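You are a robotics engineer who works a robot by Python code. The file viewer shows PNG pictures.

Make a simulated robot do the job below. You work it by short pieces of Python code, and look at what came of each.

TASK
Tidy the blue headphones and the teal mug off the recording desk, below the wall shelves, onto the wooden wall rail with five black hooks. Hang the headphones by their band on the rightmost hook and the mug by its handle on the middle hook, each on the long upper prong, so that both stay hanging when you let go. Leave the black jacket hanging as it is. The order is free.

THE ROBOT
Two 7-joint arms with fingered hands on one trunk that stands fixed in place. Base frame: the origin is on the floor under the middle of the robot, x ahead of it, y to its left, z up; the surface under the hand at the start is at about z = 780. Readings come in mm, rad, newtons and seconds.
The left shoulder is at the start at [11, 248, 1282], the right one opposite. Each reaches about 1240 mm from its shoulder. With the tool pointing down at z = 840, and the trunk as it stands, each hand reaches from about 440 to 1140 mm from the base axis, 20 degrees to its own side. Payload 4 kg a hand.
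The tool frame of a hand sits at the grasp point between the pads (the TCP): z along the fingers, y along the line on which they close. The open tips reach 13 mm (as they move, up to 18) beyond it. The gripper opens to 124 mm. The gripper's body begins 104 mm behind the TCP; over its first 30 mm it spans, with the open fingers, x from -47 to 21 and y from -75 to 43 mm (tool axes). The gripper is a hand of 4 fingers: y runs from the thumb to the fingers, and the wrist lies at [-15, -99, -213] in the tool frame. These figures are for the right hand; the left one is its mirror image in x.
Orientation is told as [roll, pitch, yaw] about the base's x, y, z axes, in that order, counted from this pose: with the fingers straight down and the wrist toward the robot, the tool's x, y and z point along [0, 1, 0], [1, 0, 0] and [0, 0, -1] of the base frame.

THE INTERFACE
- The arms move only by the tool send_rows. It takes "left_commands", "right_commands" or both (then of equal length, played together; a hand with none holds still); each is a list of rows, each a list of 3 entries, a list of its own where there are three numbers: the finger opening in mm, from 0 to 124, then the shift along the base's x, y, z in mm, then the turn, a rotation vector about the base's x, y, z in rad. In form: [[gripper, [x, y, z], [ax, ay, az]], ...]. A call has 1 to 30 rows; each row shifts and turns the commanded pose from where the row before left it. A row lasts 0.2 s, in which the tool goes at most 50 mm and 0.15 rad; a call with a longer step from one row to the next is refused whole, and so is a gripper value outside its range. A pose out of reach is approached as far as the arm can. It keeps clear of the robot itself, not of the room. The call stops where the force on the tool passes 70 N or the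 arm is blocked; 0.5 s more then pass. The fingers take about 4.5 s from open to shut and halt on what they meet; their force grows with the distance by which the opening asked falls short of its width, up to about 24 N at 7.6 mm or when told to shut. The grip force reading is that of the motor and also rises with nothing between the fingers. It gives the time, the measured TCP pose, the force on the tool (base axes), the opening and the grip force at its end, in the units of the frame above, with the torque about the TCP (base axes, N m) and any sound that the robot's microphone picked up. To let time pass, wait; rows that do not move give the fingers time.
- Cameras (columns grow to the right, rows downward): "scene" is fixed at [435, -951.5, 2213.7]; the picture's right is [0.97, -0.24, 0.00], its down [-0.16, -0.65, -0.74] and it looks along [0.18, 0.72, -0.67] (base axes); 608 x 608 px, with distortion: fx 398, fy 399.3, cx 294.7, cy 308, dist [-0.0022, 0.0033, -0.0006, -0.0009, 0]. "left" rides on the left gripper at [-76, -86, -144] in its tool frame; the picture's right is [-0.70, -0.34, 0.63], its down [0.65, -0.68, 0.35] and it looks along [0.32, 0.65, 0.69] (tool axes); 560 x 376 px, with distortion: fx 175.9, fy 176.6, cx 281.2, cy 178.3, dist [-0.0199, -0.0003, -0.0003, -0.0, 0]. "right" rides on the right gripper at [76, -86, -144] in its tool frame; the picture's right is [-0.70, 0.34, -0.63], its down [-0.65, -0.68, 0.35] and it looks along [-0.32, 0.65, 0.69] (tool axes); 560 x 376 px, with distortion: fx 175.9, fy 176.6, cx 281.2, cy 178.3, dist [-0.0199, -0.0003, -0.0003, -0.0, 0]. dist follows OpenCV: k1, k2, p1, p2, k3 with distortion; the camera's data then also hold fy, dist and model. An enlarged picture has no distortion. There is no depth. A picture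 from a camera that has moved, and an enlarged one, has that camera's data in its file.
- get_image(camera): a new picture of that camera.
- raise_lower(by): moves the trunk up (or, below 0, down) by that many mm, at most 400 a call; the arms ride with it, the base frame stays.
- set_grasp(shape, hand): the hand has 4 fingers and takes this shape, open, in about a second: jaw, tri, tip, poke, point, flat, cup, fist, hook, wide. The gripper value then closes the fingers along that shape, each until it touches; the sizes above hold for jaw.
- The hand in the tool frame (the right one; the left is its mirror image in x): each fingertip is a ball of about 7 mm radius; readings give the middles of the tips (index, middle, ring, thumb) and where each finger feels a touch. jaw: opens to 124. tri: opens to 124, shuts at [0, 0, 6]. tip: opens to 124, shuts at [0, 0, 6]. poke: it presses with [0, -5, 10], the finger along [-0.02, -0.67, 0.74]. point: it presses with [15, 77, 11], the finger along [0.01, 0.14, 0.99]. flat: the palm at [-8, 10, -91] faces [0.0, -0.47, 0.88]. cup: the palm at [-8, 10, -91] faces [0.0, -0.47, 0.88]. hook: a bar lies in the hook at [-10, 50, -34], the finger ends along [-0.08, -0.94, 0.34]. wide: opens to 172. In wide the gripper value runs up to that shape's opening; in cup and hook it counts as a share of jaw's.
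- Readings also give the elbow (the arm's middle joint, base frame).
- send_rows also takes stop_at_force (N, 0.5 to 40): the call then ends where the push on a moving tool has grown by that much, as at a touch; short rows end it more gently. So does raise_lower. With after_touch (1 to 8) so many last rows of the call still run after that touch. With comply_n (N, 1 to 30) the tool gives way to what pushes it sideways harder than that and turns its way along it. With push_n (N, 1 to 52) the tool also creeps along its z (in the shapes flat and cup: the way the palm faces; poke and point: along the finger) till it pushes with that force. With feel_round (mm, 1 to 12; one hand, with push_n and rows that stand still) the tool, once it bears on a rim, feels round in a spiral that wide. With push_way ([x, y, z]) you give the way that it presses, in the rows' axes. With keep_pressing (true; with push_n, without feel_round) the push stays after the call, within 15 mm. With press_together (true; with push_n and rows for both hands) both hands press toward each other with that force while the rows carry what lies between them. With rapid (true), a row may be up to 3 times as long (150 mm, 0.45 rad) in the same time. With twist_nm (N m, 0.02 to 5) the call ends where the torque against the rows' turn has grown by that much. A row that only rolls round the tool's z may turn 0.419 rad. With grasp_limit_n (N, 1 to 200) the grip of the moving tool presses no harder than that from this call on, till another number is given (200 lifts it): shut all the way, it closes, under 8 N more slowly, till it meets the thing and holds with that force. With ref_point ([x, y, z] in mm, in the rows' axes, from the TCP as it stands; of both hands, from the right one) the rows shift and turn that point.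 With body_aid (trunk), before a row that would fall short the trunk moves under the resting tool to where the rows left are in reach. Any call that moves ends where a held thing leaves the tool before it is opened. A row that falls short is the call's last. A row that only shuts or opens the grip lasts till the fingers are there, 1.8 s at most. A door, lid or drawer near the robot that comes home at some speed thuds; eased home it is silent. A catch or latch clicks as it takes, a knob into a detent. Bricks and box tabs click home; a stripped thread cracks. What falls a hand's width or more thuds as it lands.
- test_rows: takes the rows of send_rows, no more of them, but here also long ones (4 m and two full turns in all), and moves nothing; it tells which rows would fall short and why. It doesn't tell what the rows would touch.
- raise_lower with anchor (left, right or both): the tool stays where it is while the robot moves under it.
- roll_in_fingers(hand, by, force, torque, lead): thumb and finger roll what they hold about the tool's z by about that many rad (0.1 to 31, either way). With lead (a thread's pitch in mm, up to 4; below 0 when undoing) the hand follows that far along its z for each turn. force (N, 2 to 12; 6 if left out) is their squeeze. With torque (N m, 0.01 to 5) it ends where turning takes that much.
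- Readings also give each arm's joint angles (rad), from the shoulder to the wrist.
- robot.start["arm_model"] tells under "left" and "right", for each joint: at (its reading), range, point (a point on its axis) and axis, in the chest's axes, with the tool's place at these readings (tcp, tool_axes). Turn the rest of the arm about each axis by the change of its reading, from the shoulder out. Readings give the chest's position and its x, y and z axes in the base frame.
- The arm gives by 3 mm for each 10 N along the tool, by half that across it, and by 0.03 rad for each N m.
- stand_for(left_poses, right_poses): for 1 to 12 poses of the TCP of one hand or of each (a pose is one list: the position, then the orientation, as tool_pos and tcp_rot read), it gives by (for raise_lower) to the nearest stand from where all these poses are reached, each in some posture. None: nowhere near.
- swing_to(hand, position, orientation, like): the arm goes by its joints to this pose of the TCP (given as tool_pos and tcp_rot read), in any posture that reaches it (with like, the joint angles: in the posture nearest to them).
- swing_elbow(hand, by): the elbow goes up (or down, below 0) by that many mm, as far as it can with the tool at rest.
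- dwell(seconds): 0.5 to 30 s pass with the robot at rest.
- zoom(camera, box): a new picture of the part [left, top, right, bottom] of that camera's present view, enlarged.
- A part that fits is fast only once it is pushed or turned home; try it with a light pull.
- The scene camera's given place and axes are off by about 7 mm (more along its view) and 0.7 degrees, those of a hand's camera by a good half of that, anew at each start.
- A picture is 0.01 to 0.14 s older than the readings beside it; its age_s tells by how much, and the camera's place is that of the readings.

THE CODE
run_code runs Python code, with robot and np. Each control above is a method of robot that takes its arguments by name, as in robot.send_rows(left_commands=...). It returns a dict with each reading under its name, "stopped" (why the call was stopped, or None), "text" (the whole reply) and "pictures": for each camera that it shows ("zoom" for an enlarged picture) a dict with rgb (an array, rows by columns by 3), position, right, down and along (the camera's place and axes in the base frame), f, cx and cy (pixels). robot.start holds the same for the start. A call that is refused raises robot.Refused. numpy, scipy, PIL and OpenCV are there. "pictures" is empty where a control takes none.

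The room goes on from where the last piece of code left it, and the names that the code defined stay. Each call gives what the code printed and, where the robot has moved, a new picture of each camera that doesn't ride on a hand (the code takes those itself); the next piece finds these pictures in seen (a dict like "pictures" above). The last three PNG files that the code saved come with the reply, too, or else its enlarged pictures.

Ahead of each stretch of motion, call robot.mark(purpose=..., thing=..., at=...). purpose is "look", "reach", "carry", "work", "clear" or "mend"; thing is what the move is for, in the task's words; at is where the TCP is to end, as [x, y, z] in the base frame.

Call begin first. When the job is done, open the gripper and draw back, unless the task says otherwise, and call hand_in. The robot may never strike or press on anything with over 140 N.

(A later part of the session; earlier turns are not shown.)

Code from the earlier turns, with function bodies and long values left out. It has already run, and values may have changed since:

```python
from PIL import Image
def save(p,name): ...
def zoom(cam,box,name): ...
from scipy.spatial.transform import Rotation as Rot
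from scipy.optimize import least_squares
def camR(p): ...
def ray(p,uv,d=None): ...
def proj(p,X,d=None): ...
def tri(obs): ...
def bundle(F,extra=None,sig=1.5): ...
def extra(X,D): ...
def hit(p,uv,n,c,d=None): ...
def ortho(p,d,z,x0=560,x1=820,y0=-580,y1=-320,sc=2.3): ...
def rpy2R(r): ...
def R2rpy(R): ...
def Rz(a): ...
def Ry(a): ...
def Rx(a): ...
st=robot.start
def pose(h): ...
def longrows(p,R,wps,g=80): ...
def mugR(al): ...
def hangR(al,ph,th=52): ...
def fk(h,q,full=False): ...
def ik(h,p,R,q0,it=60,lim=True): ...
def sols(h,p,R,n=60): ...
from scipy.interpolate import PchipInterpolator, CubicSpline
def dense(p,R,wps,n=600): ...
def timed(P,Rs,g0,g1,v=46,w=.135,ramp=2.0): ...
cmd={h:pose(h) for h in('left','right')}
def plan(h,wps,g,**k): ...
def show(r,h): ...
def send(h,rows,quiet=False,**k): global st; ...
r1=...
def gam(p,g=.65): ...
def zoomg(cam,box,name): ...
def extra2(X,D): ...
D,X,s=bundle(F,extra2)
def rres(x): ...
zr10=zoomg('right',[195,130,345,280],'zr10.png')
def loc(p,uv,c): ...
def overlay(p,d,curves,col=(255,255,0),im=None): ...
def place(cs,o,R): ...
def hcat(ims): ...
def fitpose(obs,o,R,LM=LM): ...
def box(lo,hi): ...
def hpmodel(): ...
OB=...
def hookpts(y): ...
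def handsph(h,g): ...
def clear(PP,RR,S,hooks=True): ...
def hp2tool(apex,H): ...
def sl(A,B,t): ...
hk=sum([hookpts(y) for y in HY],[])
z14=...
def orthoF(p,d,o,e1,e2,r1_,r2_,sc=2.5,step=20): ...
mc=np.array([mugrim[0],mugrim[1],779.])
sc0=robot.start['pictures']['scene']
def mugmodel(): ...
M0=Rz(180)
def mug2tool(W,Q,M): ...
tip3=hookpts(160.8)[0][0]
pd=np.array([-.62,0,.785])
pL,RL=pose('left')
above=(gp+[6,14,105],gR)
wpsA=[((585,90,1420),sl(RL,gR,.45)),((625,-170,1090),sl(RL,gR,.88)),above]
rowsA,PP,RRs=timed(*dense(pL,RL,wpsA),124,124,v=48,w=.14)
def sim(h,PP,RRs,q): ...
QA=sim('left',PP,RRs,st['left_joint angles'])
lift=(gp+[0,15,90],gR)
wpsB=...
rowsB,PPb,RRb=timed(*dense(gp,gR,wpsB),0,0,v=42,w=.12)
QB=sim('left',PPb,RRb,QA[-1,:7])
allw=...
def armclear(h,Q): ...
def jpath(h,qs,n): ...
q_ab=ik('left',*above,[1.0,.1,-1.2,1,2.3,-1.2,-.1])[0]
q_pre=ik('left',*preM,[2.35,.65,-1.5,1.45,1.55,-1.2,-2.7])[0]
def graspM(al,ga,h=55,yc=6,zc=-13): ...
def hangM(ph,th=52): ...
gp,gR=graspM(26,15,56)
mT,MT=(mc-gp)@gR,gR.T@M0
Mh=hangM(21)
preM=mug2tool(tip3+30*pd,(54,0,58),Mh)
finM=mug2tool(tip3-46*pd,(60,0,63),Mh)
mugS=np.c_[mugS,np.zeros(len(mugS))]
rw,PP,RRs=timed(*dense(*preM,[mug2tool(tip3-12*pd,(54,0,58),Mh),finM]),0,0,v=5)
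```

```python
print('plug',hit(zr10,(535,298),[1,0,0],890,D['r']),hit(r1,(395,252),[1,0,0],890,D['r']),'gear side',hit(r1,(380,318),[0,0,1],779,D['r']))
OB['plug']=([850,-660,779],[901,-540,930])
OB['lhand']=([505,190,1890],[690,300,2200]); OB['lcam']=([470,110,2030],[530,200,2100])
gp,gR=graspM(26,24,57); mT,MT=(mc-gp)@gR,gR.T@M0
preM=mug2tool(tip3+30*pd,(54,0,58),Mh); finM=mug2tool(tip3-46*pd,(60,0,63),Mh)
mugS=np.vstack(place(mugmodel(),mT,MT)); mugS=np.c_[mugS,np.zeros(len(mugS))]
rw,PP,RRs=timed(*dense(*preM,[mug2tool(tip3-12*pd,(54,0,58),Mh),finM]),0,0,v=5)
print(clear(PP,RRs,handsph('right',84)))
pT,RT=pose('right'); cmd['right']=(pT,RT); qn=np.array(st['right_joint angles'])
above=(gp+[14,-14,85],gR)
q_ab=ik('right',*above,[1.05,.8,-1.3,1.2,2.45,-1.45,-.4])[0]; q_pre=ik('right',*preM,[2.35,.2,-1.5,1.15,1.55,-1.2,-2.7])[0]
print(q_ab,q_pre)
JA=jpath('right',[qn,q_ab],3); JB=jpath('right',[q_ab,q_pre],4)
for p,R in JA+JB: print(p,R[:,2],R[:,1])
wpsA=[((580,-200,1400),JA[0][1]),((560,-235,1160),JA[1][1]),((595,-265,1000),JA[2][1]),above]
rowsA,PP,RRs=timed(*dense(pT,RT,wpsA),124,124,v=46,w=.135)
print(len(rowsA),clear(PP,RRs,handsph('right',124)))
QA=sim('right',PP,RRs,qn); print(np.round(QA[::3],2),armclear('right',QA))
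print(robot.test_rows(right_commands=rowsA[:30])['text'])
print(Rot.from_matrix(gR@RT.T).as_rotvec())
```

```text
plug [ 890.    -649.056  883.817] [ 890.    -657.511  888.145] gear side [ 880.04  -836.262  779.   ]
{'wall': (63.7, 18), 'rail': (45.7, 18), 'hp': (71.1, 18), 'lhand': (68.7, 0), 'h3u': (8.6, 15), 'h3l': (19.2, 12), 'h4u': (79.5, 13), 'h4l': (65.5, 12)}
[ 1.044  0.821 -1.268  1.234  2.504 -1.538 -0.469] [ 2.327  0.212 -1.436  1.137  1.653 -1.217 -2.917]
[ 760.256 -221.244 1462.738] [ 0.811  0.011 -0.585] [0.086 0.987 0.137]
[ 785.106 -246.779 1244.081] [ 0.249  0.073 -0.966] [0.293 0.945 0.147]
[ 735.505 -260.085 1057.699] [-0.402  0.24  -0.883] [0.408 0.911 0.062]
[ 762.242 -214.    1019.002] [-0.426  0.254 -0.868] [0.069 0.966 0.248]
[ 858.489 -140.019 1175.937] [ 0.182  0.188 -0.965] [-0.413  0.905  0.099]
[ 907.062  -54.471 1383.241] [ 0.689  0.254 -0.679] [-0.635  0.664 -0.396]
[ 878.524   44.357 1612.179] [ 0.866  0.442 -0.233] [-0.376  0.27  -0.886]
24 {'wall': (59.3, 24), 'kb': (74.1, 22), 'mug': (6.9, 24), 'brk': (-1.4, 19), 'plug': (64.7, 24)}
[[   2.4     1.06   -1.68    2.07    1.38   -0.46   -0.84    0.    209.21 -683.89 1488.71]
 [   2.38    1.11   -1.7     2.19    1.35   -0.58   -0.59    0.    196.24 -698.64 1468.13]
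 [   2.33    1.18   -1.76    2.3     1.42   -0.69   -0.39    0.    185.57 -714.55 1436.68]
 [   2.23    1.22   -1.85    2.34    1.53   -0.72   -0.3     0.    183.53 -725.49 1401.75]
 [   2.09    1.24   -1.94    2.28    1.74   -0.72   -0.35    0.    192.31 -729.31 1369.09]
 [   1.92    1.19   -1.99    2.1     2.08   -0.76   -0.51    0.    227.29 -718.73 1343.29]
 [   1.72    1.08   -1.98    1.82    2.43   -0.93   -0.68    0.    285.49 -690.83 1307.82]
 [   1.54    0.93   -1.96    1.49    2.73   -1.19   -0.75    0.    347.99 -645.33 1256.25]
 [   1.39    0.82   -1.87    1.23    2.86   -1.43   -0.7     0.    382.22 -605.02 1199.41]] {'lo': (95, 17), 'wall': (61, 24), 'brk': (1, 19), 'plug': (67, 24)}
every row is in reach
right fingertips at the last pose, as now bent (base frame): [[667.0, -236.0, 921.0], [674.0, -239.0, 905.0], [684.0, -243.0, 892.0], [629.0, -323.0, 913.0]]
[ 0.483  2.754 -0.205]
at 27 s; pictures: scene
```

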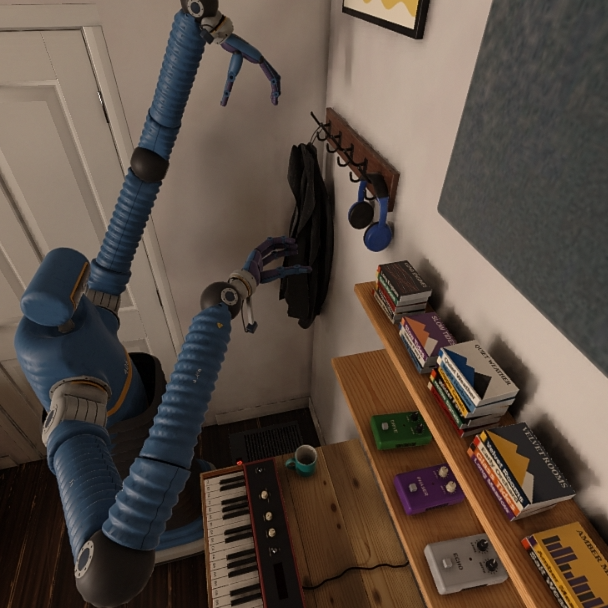

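```python
OB['plug']=([850,-710,779],[901,-600,930])
gp,gR=graspM(26,21,57); mT,MT=(mc-gp)@gR,gR.T@M0
Mh=hangM(24,53)
preM=mug2tool(tip3+30*pd,(54,0,58),Mh); finM=mug2tool(tip3-46*pd,(60,0,63),Mh)
mugS=np.vstack(place(mugmodel(),mT,MT)); mugS=np.c_[mugS,np.zeros(len(mugS))]
above=(gp+[14,-12,88],gR)
q_ab=ik('right',*above,[1.05,.8,-1.3,1.2,2.45,-1.45,-.4])[0]; q_pre=ik('right',*preM,[2.25,.2,-1.3,1.15,1.4,-1.3,-2.7])[0]
print(q_ab,q_pre)
JA=jpath('right',[qn,q_ab],3); JB=jpath('right',[q_ab,q_pre],4)
wpsA=[((590,-200,1390),JA[0][1]),((570,-235,1130),JA[1][1]),((595,-265,975),JA[2][1]),above]
rowsA,PP,RRs=timed(*dense(pT,RT,wpsA),124,124,v=46,w=.135)
print(len(rowsA),clear(PP,RRs,handsph('right',124)))
lift=(gp+[0,0,60],gR)
wpsB=[lift,((615,-170,985),JB[0][1]),((630,-60,1130),JB[1][1]),((660,20,1370),JB[2][1]),((700,90,1620),JB[3][1]),(preM[0]+[-28,-10,-22],sl(JB[3][1],preM[1],.9)),preM]
rowsB,PPb,RRb=timed(*dense(gp,gR,wpsB),0,0,v=46,w=.135)
print(len(rowsB),clear(PPb,RRb,handsph('right',84)),clear(PPb,RRb,mugS),sep='\n')
QB=sim('right',PPb,RRb,q_ab); print(np.round(QB[::3],2),armclear('right',QB))
allw=[(PP[i],RRs[i].as_matrix()) for i in range(3,len(PP)-1,3)]+[above,(gp,gR)]+[(PPb[i],RRb[i].as_matrix()) for i in range(2,len(PPb)-1,2)]+[preM,finM]
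print(len(allw),robot.test_rows(right_commands=longrows(pT,RT,allw))['text'])
```

```text
[ 1.039  0.809 -1.266  1.214  2.536 -1.562 -0.447] [ 2.241  0.185 -1.265  1.121  1.507 -1.341 -2.93 ]
24 {'wall': (56.3, 24), 'kb': (67.7, 21), 'mug': (11.0, 24), 'brk': (10.3, 19)}
34
{'lo': (17.6, 13), 'wall': (70.3, 0), 'rail': (86.1, 34), 'desk': (18.7, 0), 'kb': (60.0, 1), 'mug': (-11.5, 1), 'hp': (87.7, 34), 'brk': (-34.2, 9), 'lhand': (65.8, 33), 'h3u': (42.8, 34), 'h3l': (46.5, 34), 'h4u': (81.6, 34), 'h4l': (79.7, 34)}
{'wall': (80.7, 34), 'rail': (69.4, 34), 'desk': (1.0, 0), 'kb': (33.1, 1), 'mug': (0.0, 0), 'jacket': (87.0, 32), 'hp': (77.3, 27), 'lhand': (64.1, 34), 'h2u': (75.0, 34), 'h3u': (18.9, 34), 'h3l': (57.2, 34), 'h4u': (58.1, 34), 'h4l': (71.7, 34)}
[[   0.96    0.76   -1.29    1.14    2.51   -1.54   -0.55    0.    345.67 -579.12 1057.26]
 [   1.03    0.83   -1.26    1.31    2.51   -1.5    -0.48    0.    338.57 -608.53 1095.27]
 [   1.07    0.86   -1.22    1.52    2.36   -1.39   -0.65    0.    337.69 -618.28 1113.72]
 [   1.11    0.85   -1.18    1.69    2.22   -1.29   -0.8     0.    347.02 -616.57 1129.06]
 [   1.21    0.8    -1.15    1.82    2.06   -1.25   -0.91    0.    377.17 -597.48 1155.93]
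 [   1.34    0.72   -1.13    1.9     1.92   -1.26   -1.01    0.    414.79 -567.42 1198.51]
 [   1.49    0.63   -1.09    1.9     1.83   -1.34   -1.17    0.    449.43 -529.76 1262.78]
 [   1.66    0.53   -1.06    1.83    1.76   -1.43   -1.4     0.    472.56 -483.56 1340.02]
 [   1.82    0.43   -1.05    1.71    1.68   -1.5    -1.7     0.    478.09 -437.09 1415.7 ]
 [   1.96    0.34   -1.06    1.55    1.59   -1.54   -2.08    0.    468.68 -390.13 1487.04]
 [   2.08    0.27   -1.09    1.4     1.48   -1.54   -2.47    0.    449.85 -354.43 1542.26]
 [   2.16    0.18   -1.12    1.17    1.39   -1.44   -2.89    0.    433.68 -307.13 1581.05]] {'lo': (19, 13), 'wall': (72, 0), 'desk': (65, 0), 'kb': (48, 0), 'mug': (107, 0), 'brk': (-32, 9), 'lhand': (105, 34), 'gear': (117, 1), 'plug': (119, 0), 'lcam': (107, 34)}
27 every row is in reach
right fingertips at the last pose, as now bent (base frame): [[829.0, 141.0, 1712.0], [818.0, 154.0, 1707.0], [804.0, 162.0, 1701.0], [802.0, 164.0, 1801.0]]
at 27 s; pictures: scene
```

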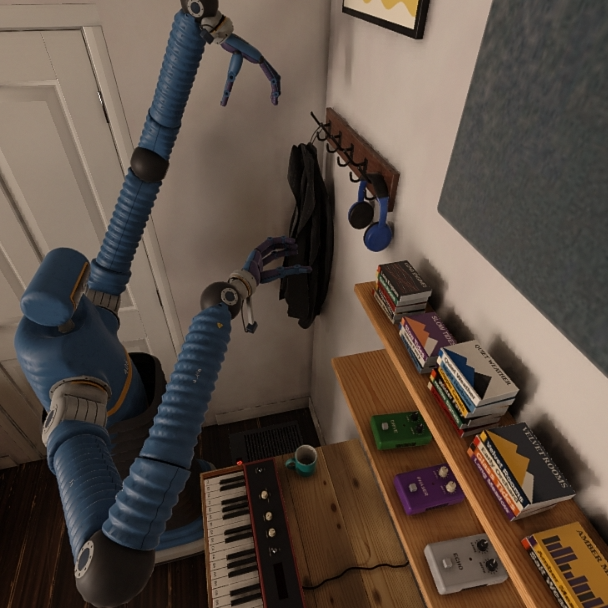

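```python
t=robot.test_rows(right_commands=rowsA)['text']; print(t)
if 'every row' in t:
    robot.mark(purpose='reach',thing='teal mug',at=gp.round().tolist())
    r=send('right',rowsA); print(cmd['right'][0])
    r2=robot.get_image(camera='right')['pictures']['right']; Image.fromarray(gam(r2)).save('r2.png')
    u,v=proj(r2,mc+[0,0,50],D['r'])
    zr12=zoomg('right',[int(u-100),int(v-70),int(u+100),int(v+70)],'zr12.png')
    Image.fromarray(overlay(zr12,D['r'],place(mugmodel(),mc,M0))).save('zr12.png')
    z17=zoomg('scene',[260,410,400,550],'z17.png')
```

```text
every row is in reach
right fingertips at the last pose, as now bent (base frame): [[667.0, -234.0, 924.0], [673.0, -236.0, 909.0], [683.0, -240.0, 895.0], [629.0, -321.0, 917.0]]
stopped None t 33.1
  right_tool_pos [652.7, -278.3, 917.8]
  right_tcp_rot [1.199, -0.006, 1.116]
  right_ft_force [-0.2, 0.3, -0.5]
  right_torque [-0.02, -0.02, 0.0]
  right_width 115.7
  right_gripper_force 0.0
  right_shape jaw
  right_fingertips [[8.8, 68.9, 5.0], [-8.9, 68.8, 4.7], [-25.9, 69.8, -0.8], [-0.7, -69.0, 1.4]]
  right_joint angles [1.244, 0.836, -1.623, 1.239, 2.745, -1.473, -0.581]
  right_elbow [363.7, -606.9, 1158.4]
  right joints allow a turn about the tool's z of [2.967, -0.873]
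  trunk travel left (down, up) [-437.0, 41.0]
  chest position [-23.7, -2.2, 1280.2]
[ 652.513 -280.089  919.341]
at 34 s; pictures: scene, r2.png, zr12.png, z17.png
```

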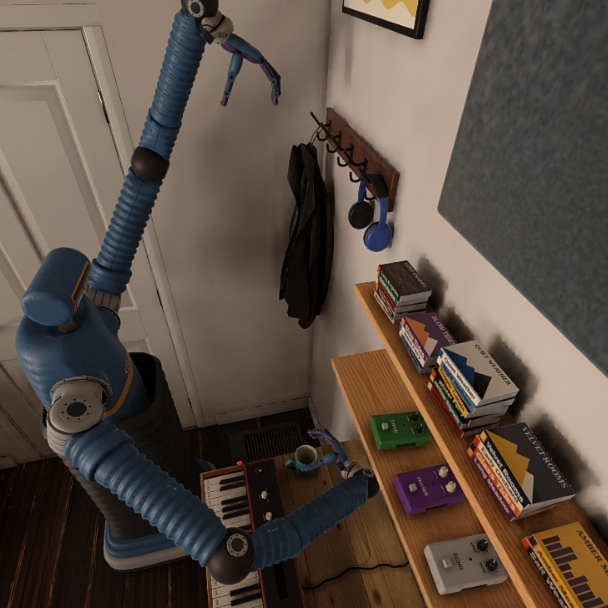

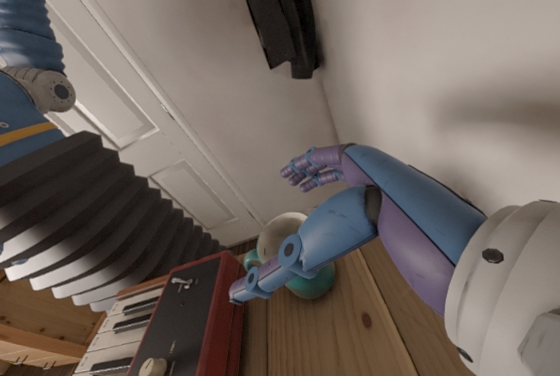

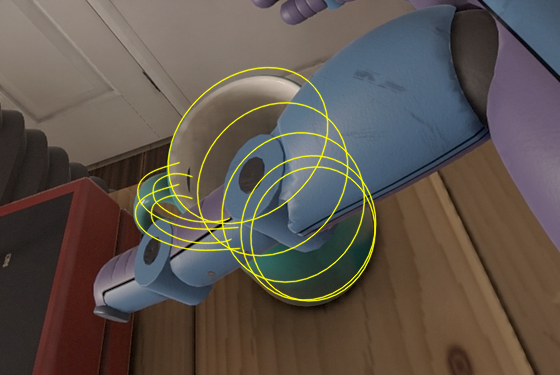

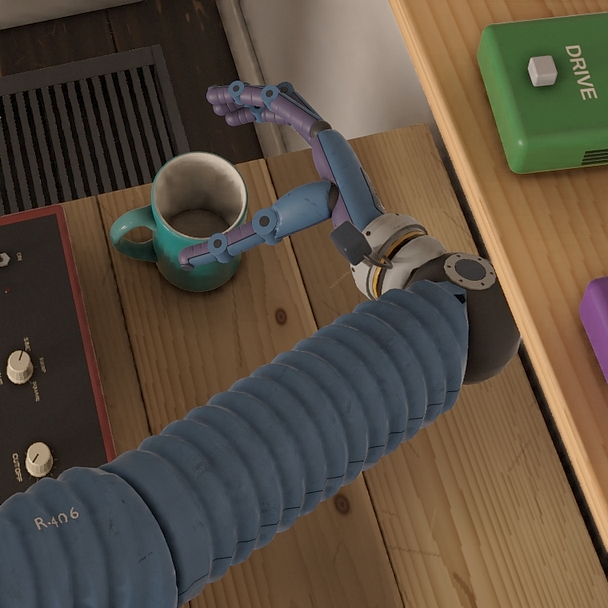

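```python
rows=plan('right',[(gp+[8,-6,35],gR),(gp+[1.5,-1.5,0],gR)],124,v=22)
t=robot.test_rows(right_commands=rows)['text']; print(t)
if 'every row' in t:
    r=send('right',rows)
    if not r['stopped'] and np.linalg.norm(pose('right')[0]-gp)<6 and np.linalg.norm(r['right_ft_force'])<2.5:
        r=send('right',[[0,[0,0,0],[0,0,0]]])
    zr13=zoomg('right',[180,110,380,300],'zr13.png')
    z17=zoomg('scene',[270,420,360,510],'z17.png')
```

```text
every row is in reach
right fingertips at the last pose, as now bent (base frame): [[664.0, -204.0, 837.0], [670.0, -206.0, 821.0], [680.0, -211.0, 807.0], [610.0, -330.0, 830.0]]
stopped None t 37.3
  right_tool_pos [641.1, -268.8, 830.4]
  right_tcp_rot [1.199, -0.006, 1.116]
  right_ft_force [-1.1, 0.3, -0.5]
  right_torque [-0.01, 0.01, 0.0]
  right_width 115.7
  right_gripper_force 0.0
  right_shape jaw
  right_fingertips [[8.8, 68.9, 5.0], [-8.9, 68.8, 4.7], [-25.9, 69.8, -0.8], [-0.7, -69.0, 1.4]]
  right_joint angles [0.991, 0.77, -1.344, 1.152, 2.543, -1.515, -0.578]
  right_elbow [348.0, -585.3, 1068.7]
  right joints allow a turn about the tool's z of [2.967, -0.698]
  trunk travel left (down, up) [-437.0, 41.0]
  chest position [-23.8, -2.1, 1280.3]
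stopped None t 40.0
  right_tool_pos [641.8, -269.1, 830.7]
  right_tcp_rot [1.198, -0.01, 1.116]
  right_ft_force [-1.5, -2.3, 3.0]
  right_mean force [-0.22, -0.64, 0.87]
  right_torque [0.06, -0.05, -0.02]
  right_width 85.3
  right_gripper_force 24.2
  right_shape jaw
  right_fingertips [[8.0, 46.7, 4.9], [-8.4, 49.1, 3.8], [-26.4, 49.2, 0.3], [1.5, -50.0, 6.3]]
  right_touch [[7.9, 44.7, 2.1], [-9.3, 45.5, 4.7], [-25.6, 43.9, 0.0], [2.7, -30.3, -18.3]]
  right_joint angles [0.991, 0.77, -1.344, 1.15, 2.543, -1.517, -0.579]
  right_elbow [348.0, -585.3, 1068.7]
  right joints allow a turn about the tool's z of [2.967, -0.698]
  trunk travel left (down, up) [-437.0, 41.0]
  chest position [-24.1, -2.1, 1280.3]
at 40 s; pictures: scene, zr13.png, z17.png
```

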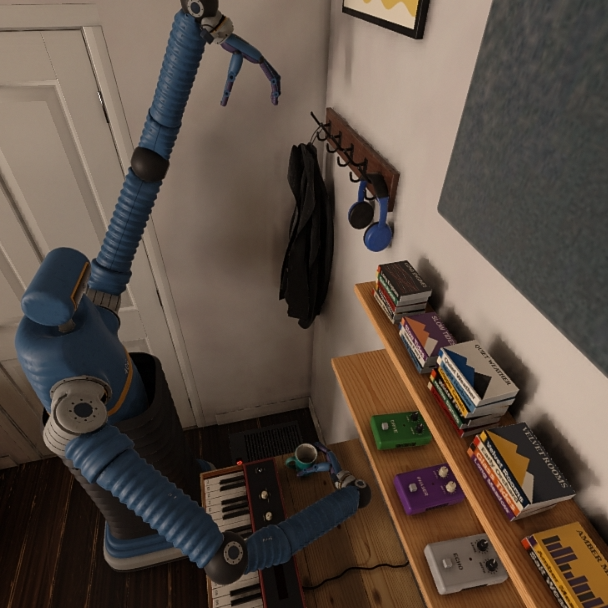

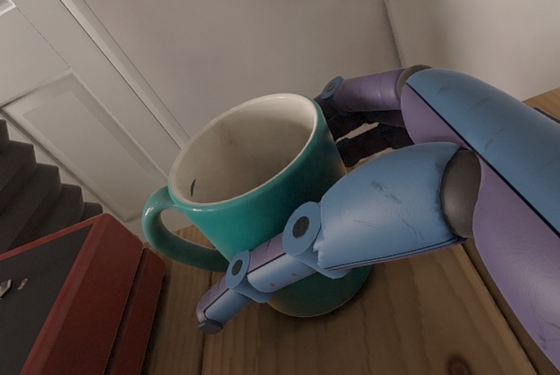

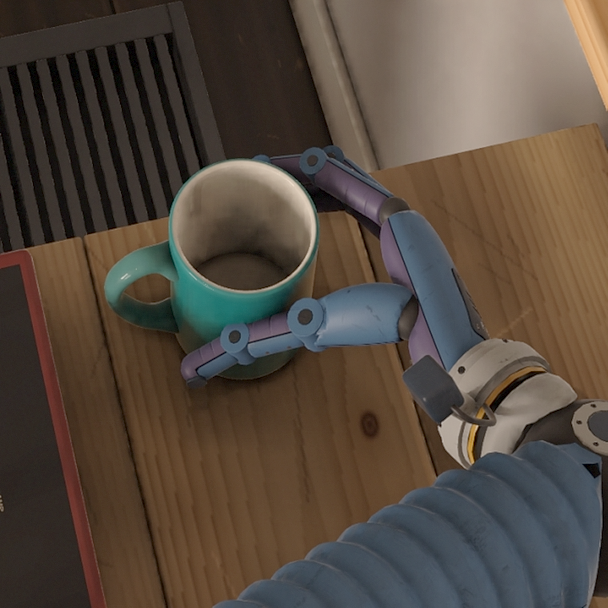

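```python
cmd['right']=pose('right'); OB.pop('mug',None)
robot.mark(purpose='carry',thing='teal mug',at=finM[0].round().tolist())
pG,RG=pose('right')
r=send('right',plan('right',[(pG+[0,2,30],RG),(pG+[-4,20,65],RG)],0,v=20))
zr13=zoomg('right',[180,110,380,300],'zr13.png'); z17=zoomg('scene',[265,405,355,495],'z17.png')
pT,RT=pose('right')
Image.fromarray(hcat([overlay(p,D[c],place(mugmodel(),pT+RT@mT,RT@MT)) for c,p in(('s',z17),('r',zr13))])).save('o.png')
wpsB=[((595,-120,960),JB[0][1]),((590,0,1100),JB[1][1]),((630,55,1360),JB[2][1]),((685,100,1620),JB[3][1]),(preM[0]+[-28,-10,-22],sl(JB[3][1],preM[1],.9)),preM]
rowsB,PPb,RRb=timed(*dense(*cmd['right'],wpsB),0,0,v=49,w=.147,ramp=1.5)
print(len(rowsB),clear(PPb,RRb,handsph('right',84)),clear(PPb,RRb,mugS),sep='\n')
QB=sim('right',PPb,RRb,st['right_joint angles']); print(armclear('right',QB))
print(robot.test_rows(right_commands=rowsB[:30])['text'])
```

```text
stopped None t 41.5
  right_tool_pos [636.1, -250.1, 895.7]
  right_tcp_rot [1.197, -0.008, 1.116]
  right_ft_force [0.4, -0.3, -3.2]
  right_torque [-0.03, -0.02, 0.01]
  right_width 85.7
  right_gripper_force 24.0
  right_shape jaw
  right_fingertips [[8.1, 47.2, 4.4], [-9.5, 49.1, 4.3], [-26.4, 49.2, 0.3], [-0.5, -51.2, 5.0]]
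  right_touch [[6.8, 44.2, 1.9], [-9.1, 44.5, 5.4], [-25.7, 43.9, -0.5], [2.8, -30.1, -19.0]]
  right_joint angles [1.037, 0.817, -1.326, 1.288, 2.555, -1.47, -0.471]
  right_elbow [344.6, -605.2, 1093.9]
  right joints allow a turn about the tool's z of [2.967, -0.873]
  trunk travel left (down, up) [-437.0, 41.0]
  chest position [-23.7, -2.0, 1280.4]
30
{'lo': (89.7, 10), 'wall': (71.9, 0), 'rail': (86.1, 30), 'desk': (83.7, 0), 'kb': (54.1, 3), 'hp': (87.7, 30), 'brk': (0.6, 7), 'lhand': (65.0, 29), 'h3u': (42.8, 30), 'h3l': (46.5, 30), 'h4u': (81.6, 30), 'h4l': (79.7, 30)}
{'wall': (80.7, 30), 'rail': (69.4, 30), 'desk': (65.1, 0), 'kb': (29.9, 2), 'jacket': (86.7, 28), 'hp': (79.2, 30), 'lhand': (64.1, 30), 'h2u': (75.0, 30), 'h3u': (18.8, 29), 'h3l': (57.2, 30), 'h4u': (58.1, 30), 'h4l': (71.7, 30)}
{'lo': (89, 10), 'wall': (74, 0), 'kb': (96, 0), 'brk': (2, 7), 'lhand': (105, 30), 'lcam': (107, 30)}
every row is in reach
right fingertips at the last pose, as now bent (base frame): [[785.0, 140.0, 1776.0], [775.0, 152.0, 1770.0], [761.0, 160.0, 1765.0], [759.0, 163.0, 1868.0]]
at 42 s; pictures: scene, zr13.png, z17.png, o.png
```

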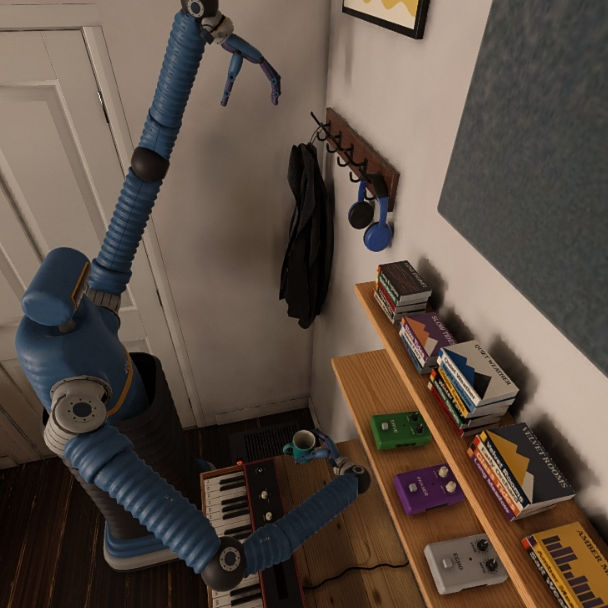

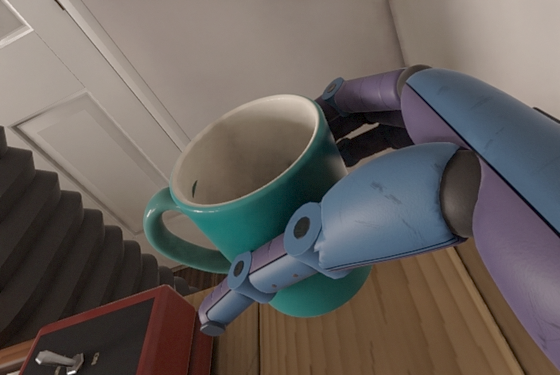

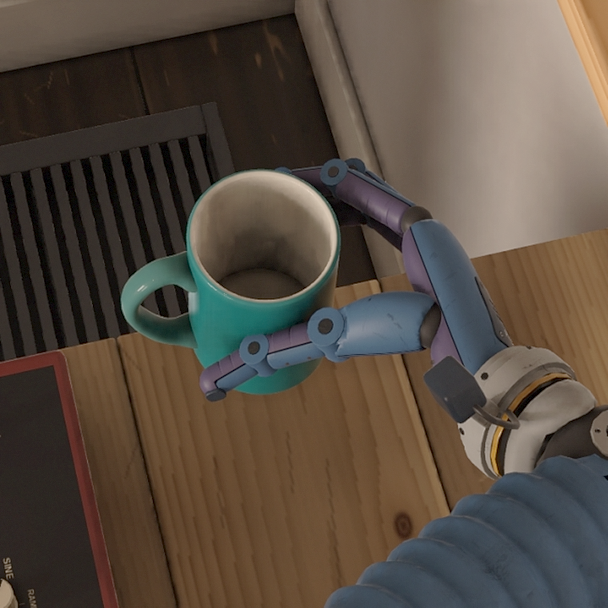

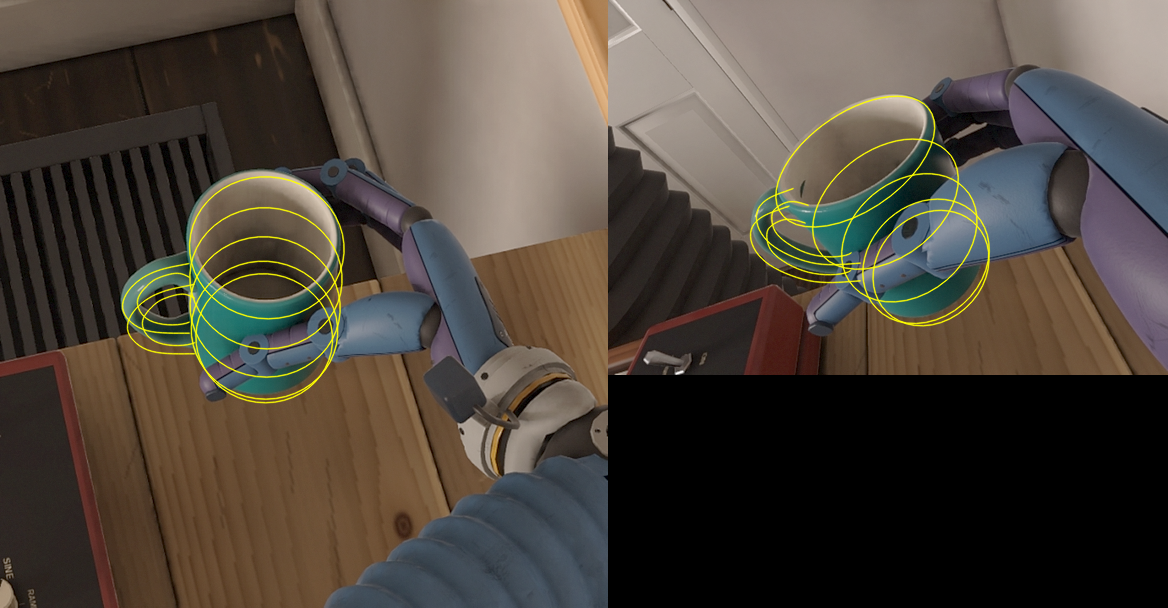

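```python
def densec(c,n=400):
    s=np.linspace(0,len(c)-1,n); return np.array([np.interp(s,np.arange(len(c)),c[:,i]) for i in range(3)]).T
mm=mugmodel(); tt=np.linspace(0,2*np.pi,600)
CUR={'rim':np.c_[40*np.cos(tt),40*np.sin(tt),np.full(600,95.5)],'base':np.c_[38*np.cos(tt),38*np.sin(tt),np.full(600,3)],
'outA':densec(mm[7]),'outB':densec(mm[8]),'inA':densec(mm[5]),'inB':densec(mm[6])}
def cdist(P,uv):
    i=np.argmin(np.linalg.norm(P[:-1]-uv,axis=1)); t=P[i+1]-P[i]; t/=np.linalg.norm(t); d=np.array(uv)-P[i]; return t[0]*d[1]-t[1]*d[0]
def fitmug(obs,o,R):
    def res(x):
        Q=Rot.from_rotvec(x[3:]).as_matrix()@R; oo=o+x[:3]+(R-Q)@[0,0,50]; r=list(x[:3]/10)+list(x[3:]/.1)
        for c,p,k,uvs,sg in obs:
            P=proj(p,CUR[k]@Q.T+oo,D[c]); r+=[cdist(P,uv)/sg for uv in uvs]
        return r
    s=least_squares(res,np.zeros(6),x_scale=[1,1,1,.01,.01,.01]); print(np.round(s.fun,1),s.x)
    Q=Rot.from_rotvec(s.x[3:]).as_matrix()@R
    return o+s.x[:3]+(R-Q)@[0,0,50],Q
obs=[('s',z17,'rim',[(262,169),(215,183),(187,232),(205,280),(262,304),(320,285),(341,236),(315,187)],1.5),
('s',z17,'base',[(262,394),(295,386)],2),('s',z17,'outA',[(121,300),(140,268),(170,256)],2),('s',z17,'outB',[(140,333),(175,345)],2),
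('r',zr13,'rim',[(285,94),(240,105),(200,135),(170,185),(195,211),(250,199),(300,162),(322,118)],2),
('r',zr13,'base',[(305,317),(345,304),(368,277)],2),('r',zr13,'outA',[(143,225),(152,198)],2)]
o4,M4=fitmug(obs,pT+RT@mT,RT@MT)
Image.fromarray(hcat([overlay(p,D[c],place(mugmodel(),o4,M4)) for c,p in(('s',z17),('r',zr13))])).save('o.png')
mT,MT=(o4-pT)@RT,RT.T@M4
mugS=np.vstack(place(mugmodel(),mT,MT)); mugS=np.c_[mugS,np.zeros(len(mugS))]
preM=mug2tool(tip3+32*pd,(54,0,58),Mh); finM=mug2tool(tip3-46*pd,(60,0,63),Mh)
wpsB=[((600,-120,970),JB[0][1]),((592,0,1105),JB[1][1]),((630,55,1360),JB[2][1]),((685,100,1620),JB[3][1]),(preM[0]+[-30,-10,-20],sl(JB[3][1],preM[1],.9)),preM]
rowsB,PPb,RRb=timed(*dense(*cmd['right'],wpsB),0,0,v=49,w=.147,ramp=1.5)
c1,c2=clear(PPb,RRb,handsph('right',84)),clear(PPb,RRb,mugS); print(len(rowsB),c1,c2,sep='\n')
t=robot.test_rows(right_commands=rowsB[:30])['text']; print(t)
if 'every row' in t and len(rowsB)<=30 and np.linalg.norm(preM[0]-[768,151,1819])<15:
    r=send('right',rowsB); print(cmd['right'][0])
```

```text
[-0.1  0.5  0.1 -0.3  0.2  0.2 -1.4 -0.9 -0.2  0.  -1.   0.1  0.2 -0.6 -0.3 -0.  -0.9 -0.1  0.1 -3.2 -0.8 -1.3 -0.3 -1.5 -0.8  0.1 -0.3 -0.8 -1.1
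 -0.3 -0.3 -0.6  3.4 -0.8] [-0.781  4.889  1.041 -0.026  0.02   0.021]
30
{'lo': (84.0, 10), 'wall': (71.9, 0), 'desk': (83.7, 0), 'kb': (59.4, 2), 'brk': (-7.2, 7), 'lhand': (57.0, 29), 'h3u': (44.3, 30), 'h3l': (53.1, 30), 'h4u': (81.3, 30), 'h4l': (83.1, 30)}
{'wall': (81.9, 30), 'rail': (71.3, 30), 'desk': (65.7, 0), 'kb': (34.5, 2), 'jacket': (87.5, 28), 'hp': (79.7, 30), 'lhand': (62.1, 30), 'h2u': (75.7, 30), 'h3u': (19.8, 30), 'h3l': (59.0, 30), 'h4u': (58.1, 30), 'h4l': (73.1, 30)}
every row is in reach
right fingertips at the last pose, as now bent (base frame): [[780.0, 139.0, 1781.0], [769.0, 151.0, 1774.0], [756.0, 159.0, 1769.0], [754.0, 166.0, 1872.0]]
stopped None t 48.7
  right_tool_pos [764.0, 154.4, 1821.3]
  right_tcp_rot [1.609, 1.27, -0.802]
  right_ft_force [-0.1, -0.9, -2.6]
  right_torque [-0.01, 0.01, 0.0]
  right_width 85.1
  right_gripper_force 23.9
  right_shape jaw
  right_fingertips [[7.6, 46.8, 4.8], [-9.1, 49.3, 5.7], [-25.9, 48.3, 1.7], [0.2, -50.2, 5.3]]
  right_touch [[7.3, 43.7, 2.3], [-8.8, 44.7, 5.5], [-25.0, 44.6, 1.6], [3.5, -30.1, -18.8]]
  right_joint angles [2.211, 0.157, -1.162, 1.11, 1.429, -1.443, -2.95]
  right_elbow [419.8, -295.0, 1603.9]
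  right joints allow a turn about the tool's z of [2.618, 0.0]
  trunk travel left (down, up) [-437.0, 41.0]
  chest position [-23.3, 2.2, 1281.7]
[ 762.609  150.541 1824.354]
at 49 s; pictures: scene, o.png
```

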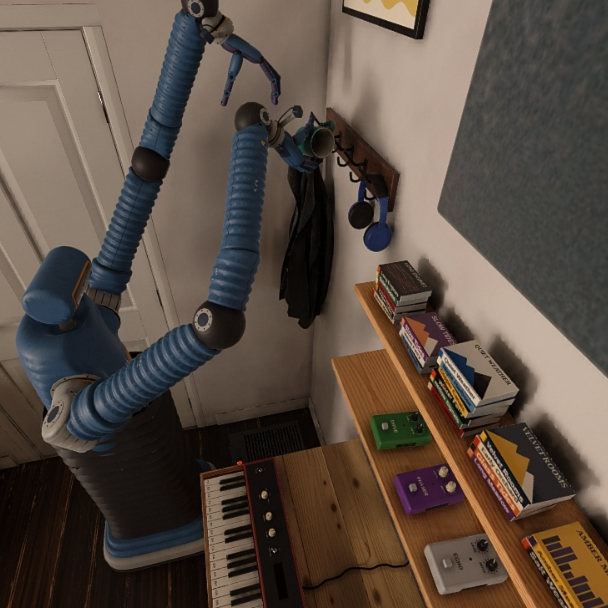

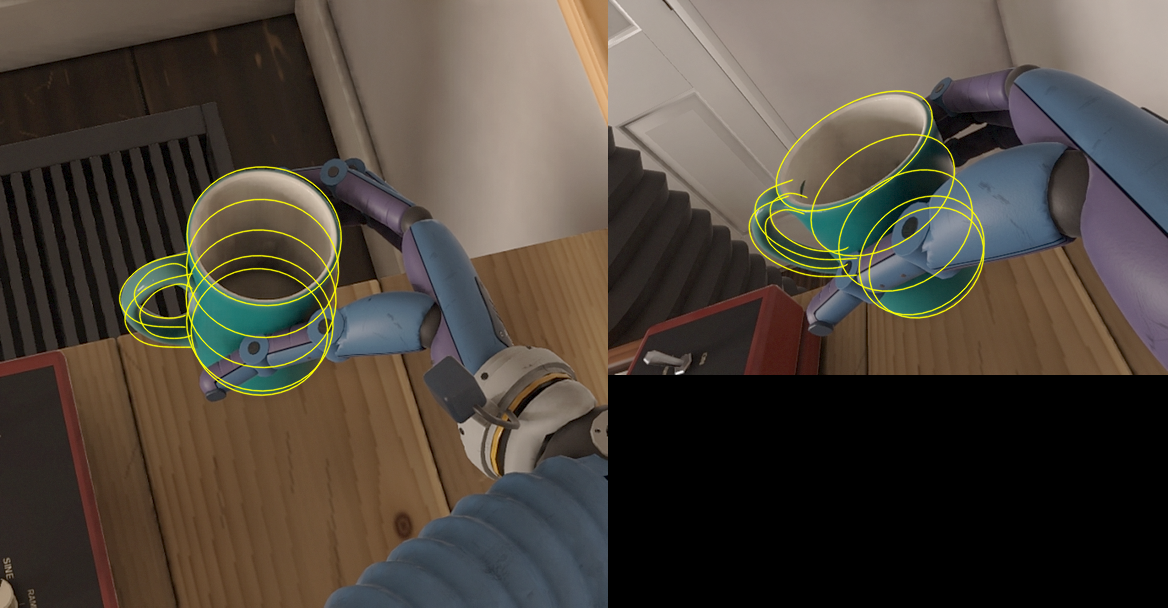

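```python
def views(W):
    global st
    out={}
    for c,cam,hw,hh in(('s','scene',30,30),('l','left',60,45),('r','right',75,55)):
        p=robot.get_image(camera=cam)['pictures'][cam]; u,v=proj(p,W,D[c])
        out[c]=robot.zoom(camera=cam,box=[int(u-hw),int(v-hh),int(u+hw),int(v+hh)])['pictures']['zoom']
    return out
def drawv(V):
    pT,RT=pose('right')
    for c,p in V.items():
        Image.fromarray(hcat([gam(p),overlay(p,D[c],hk,(0,255,0),overlay(p,D[c],place(mugmodel(),pT+RT@mT,RT@MT)))])).save(f'v{c}.png')
V=views(tip3+[-25,0,10]); drawv(V)
pT,RT=pose('right'); print(V['r']['position'],pT+RT@[76,-86,-144],V['l']['position'])
```

```text
[ 687.5   21.7 1925. ] [ 687.553   22.291 1924.31 ] [ 507.8  145.8 2054.2]
at 49 s; pictures: vs.png, vl.png, vr.png
```

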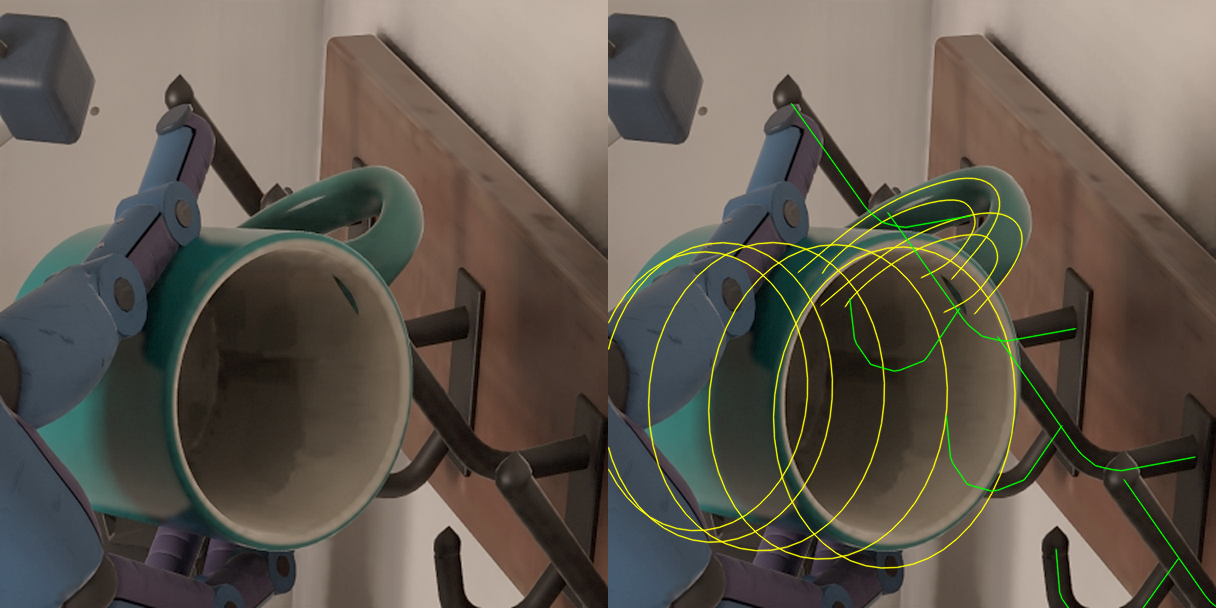

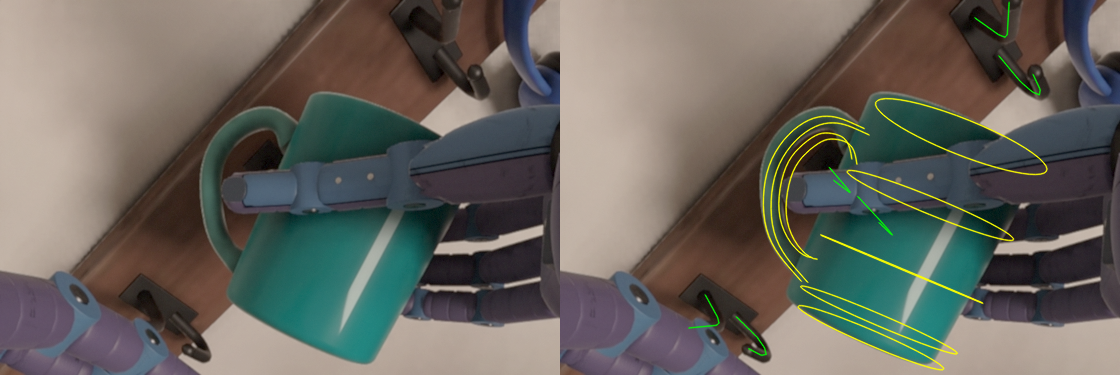

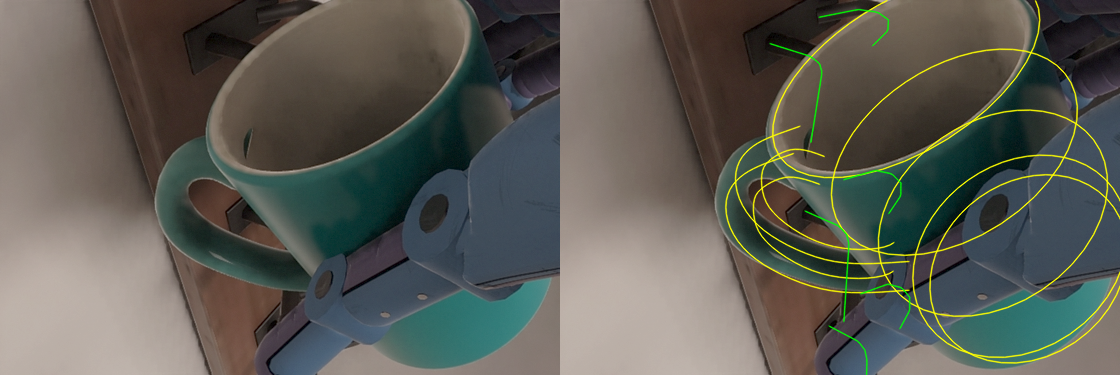

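```python
CUR['out0']=(CUR['outA']+CUR['outB'])/2; CUR['in0']=(CUR['inA']+CUR['inB'])/2
def fitmug(obs,o,R):
    def res(x):
        Q=Rot.from_rotvec(x[3:]).as_matrix()@R; oo=o+x[:3]+(R-Q)@[0,0,50]; r=list(x[:3]/10)+list(x[3:]/.05)
        for c,p,k,uvs,sg in obs:
            if k=='side':
                for uv in uvs:
                    a,v=ray(p,uv,D[c]); n=np.cross(v,Q[:,2]); r.append((abs((a-oo)@n)/np.linalg.norm(n)-39.8)/sg)
            else:
                P=proj(p,CUR[k]@Q.T+oo,D[c]); r+=[cdist(P,uv)/sg for uv in uvs]
        return r
    s=least_squares(res,np.zeros(6),x_scale=[1,1,1,.01,.01,.01]); print(np.round(s.fun,1),s.x)
    Q=Rot.from_rotvec(s.x[3:]).as_matrix()@R
    return o+s.x[:3]+(R-Q)@[0,0,50],Q
obs=[('s',V['s'],'rim',[(305,232),(240,250),(195,310),(172,400),(185,480),(230,535),(285,550),(345,525),(395,455),(412,375),(395,295),(355,248)],3),
('s',V['s'],'side',[(100,226),(230,227),(130,515)],.8),
('l',V['l'],'side',[(245,255),(290,140),(400,312),(430,255)],.8),
('l',V['l'],'rim',[(325,92),(370,103),(420,124)],2),('l',V['l'],'base',[(260,322),(310,346),(360,362)],3),
('l',V['l'],'out0',[(200,190),(215,135),(255,106),(213,250)],4),('l',V['l'],'in0',[(222,180),(240,138),(265,127)],4),
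('r',V['r'],'rim',[(206,130),(230,75),(290,18),(225,168),(290,172),(370,143),(440,90),(474,25)],5),
('r',V['r'],'base',[(440,368),(500,352),(540,310)],5),('r',V['r'],'outA',[(155,205),(175,155)],5)]
o5,M5=fitmug(obs,pT+RT@mT,RT@MT)
mT,MT=(o5-pT)@RT,RT.T@M5; drawv(V)
print('tip in mug frame',(tip3-o5)@M5,'prong dir',pd@M5,'thumb tip',(np.array(st['right_fingertips'][3])-mT)@MT)
Image.fromarray(orthoF(V['l'],D['l'],o5,M5[:,0],M5[:,2],(20,90),(-10,110),5,10)).save('vr.png')
```

```text
[ 0.2  0.2  0.4  0.5 -0.4 -0.1 -0.2  0.6 -0.8 -0.7 -0.1 -0.5 -0.9 -1.4 -1.3 -0.4  0.3  0.2 -2.5  0.  -3.9 -3.1 -0.5 -2.  -1.3 -0.3 -0.4 -0.3  2.
  2.1  1.  -0.7  0.4  1.3  0.1 -1.9 -0.4  0.3 -1.5 -0.4  0.7 -2.3 -2.  -1.2 -0.1  1.4 -1.1  0.1  0.2  1.  -0.1] [ 2.494  1.542  4.176  0.027 -0.02  -0.005]
tip in mug frame [ 48.628 -31.487  61.127] prong dir [-0.     1.    -0.023] thumb tip [36.611 44.181 46.026]
at 49 s; pictures: vs.png, vl.png, vr.png
```

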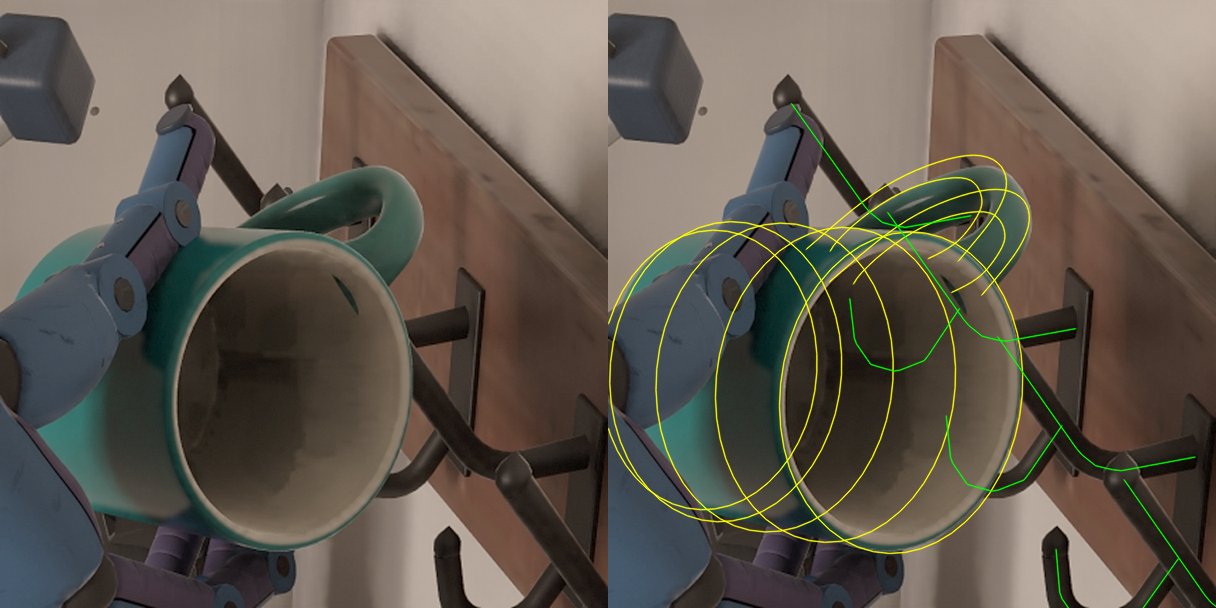

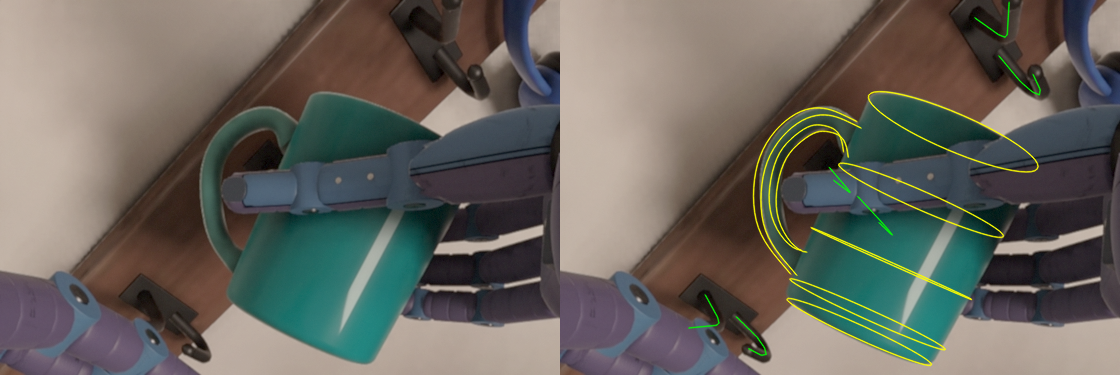

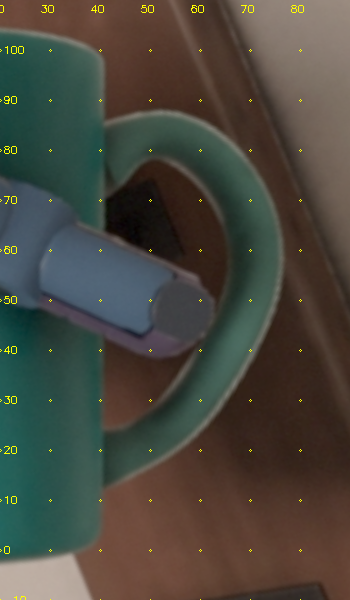

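```python
cmd['right']=(pT,RT); Mh=RT@MT
mugS=np.vstack(place(mugmodel(),mT,MT)); mugS=np.c_[mugS,np.zeros(len(mugS))]
wps=[mug2tool(tip3+16*pd,(53,0,60),Mh),mug2tool(tip3-12*pd,(53.5,0,60),Mh),mug2tool(tip3-40*pd,(56,0,63),Mh)]
rows,PP,RRs=timed(*dense(pT,RT,wps),0,0,v=5,ramp=1)
print(len(rows),clear(PP,RRs,handsph('right',86)),clear(PP,RRs,mugS),sep='\n')
t=robot.test_rows(right_commands=rows)['text']; print(t)
if 'every row' in t:
    r=send('right',rows,stop_at_force=4)
    pT,RT=pose('right'); print('tip in mug frame',((tip3-pT)@RT-mT)@MT)
    V=views(tip3+[-5,0,-35]); drawv(V)
```

```text
16
{'wall': (71.0, 16), 'rail': (52.2, 16), 'hp': (71.8, 16), 'lhand': (62.1, 0), 'h3u': (11.9, 16), 'h3l': (25.6, 13), 'h4u': (83.0, 15), 'h4l': (67.3, 13)}
{'wall': (40.4, 16), 'rail': (21.4, 16), 'jacket': (63.0, 16), 'hp': (70.0, 16), 'lhand': (62.3, 0), 'h2u': (67.6, 16), 'h2l': (61.8, 16), 'h3u': (5.0, 16), 'h3l': (5.6, 16), 'h4u': (61.5, 3), 'h4l': (52.8, 13)}
every row is in reach
right fingertips at the last pose, as now bent (base frame): [[818.0, 138.0, 1721.0], [809.0, 150.0, 1714.0], [795.0, 159.0, 1710.0], [793.0, 164.0, 1812.0]]
stopped None t 52.9
  right_tool_pos [799.5, 150.5, 1764.0]
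  right_tcp_rot [1.609, 1.27, -0.802]
  right_ft_force [-0.2, 0.6, -2.8]
  right_torque [-0.01, -0.02, 0.0]
  right_width 85.6
  right_gripper_force 23.6
  right_shape jaw
  right_fingertips [[7.2, 47.0, 6.0], [-9.1, 49.3, 5.7], [-24.5, 48.9, 0.9], [0.2, -50.1, 5.8]]
  right_touch [[8.3, 45.3, 1.8], [-8.3, 44.6, 5.9], [-24.4, 44.1, 0.7], [3.4, -30.0, -18.6]]
  right_joint angles [2.138, 0.19, -1.197, 1.178, 1.396, -1.381, -2.93]
  right_elbow [440.7, -316.4, 1568.5]
  right joints allow a turn about the tool's z of [2.793, -0.175]
  trunk travel left (down, up) [-437.0, 41.0]
  chest position [-22.9, 2.3, 1280.0]
tip in mug frame [57.181 35.453 58.984]
at 53 s; pictures: scene, vs.png, vl.png, vr.png
```

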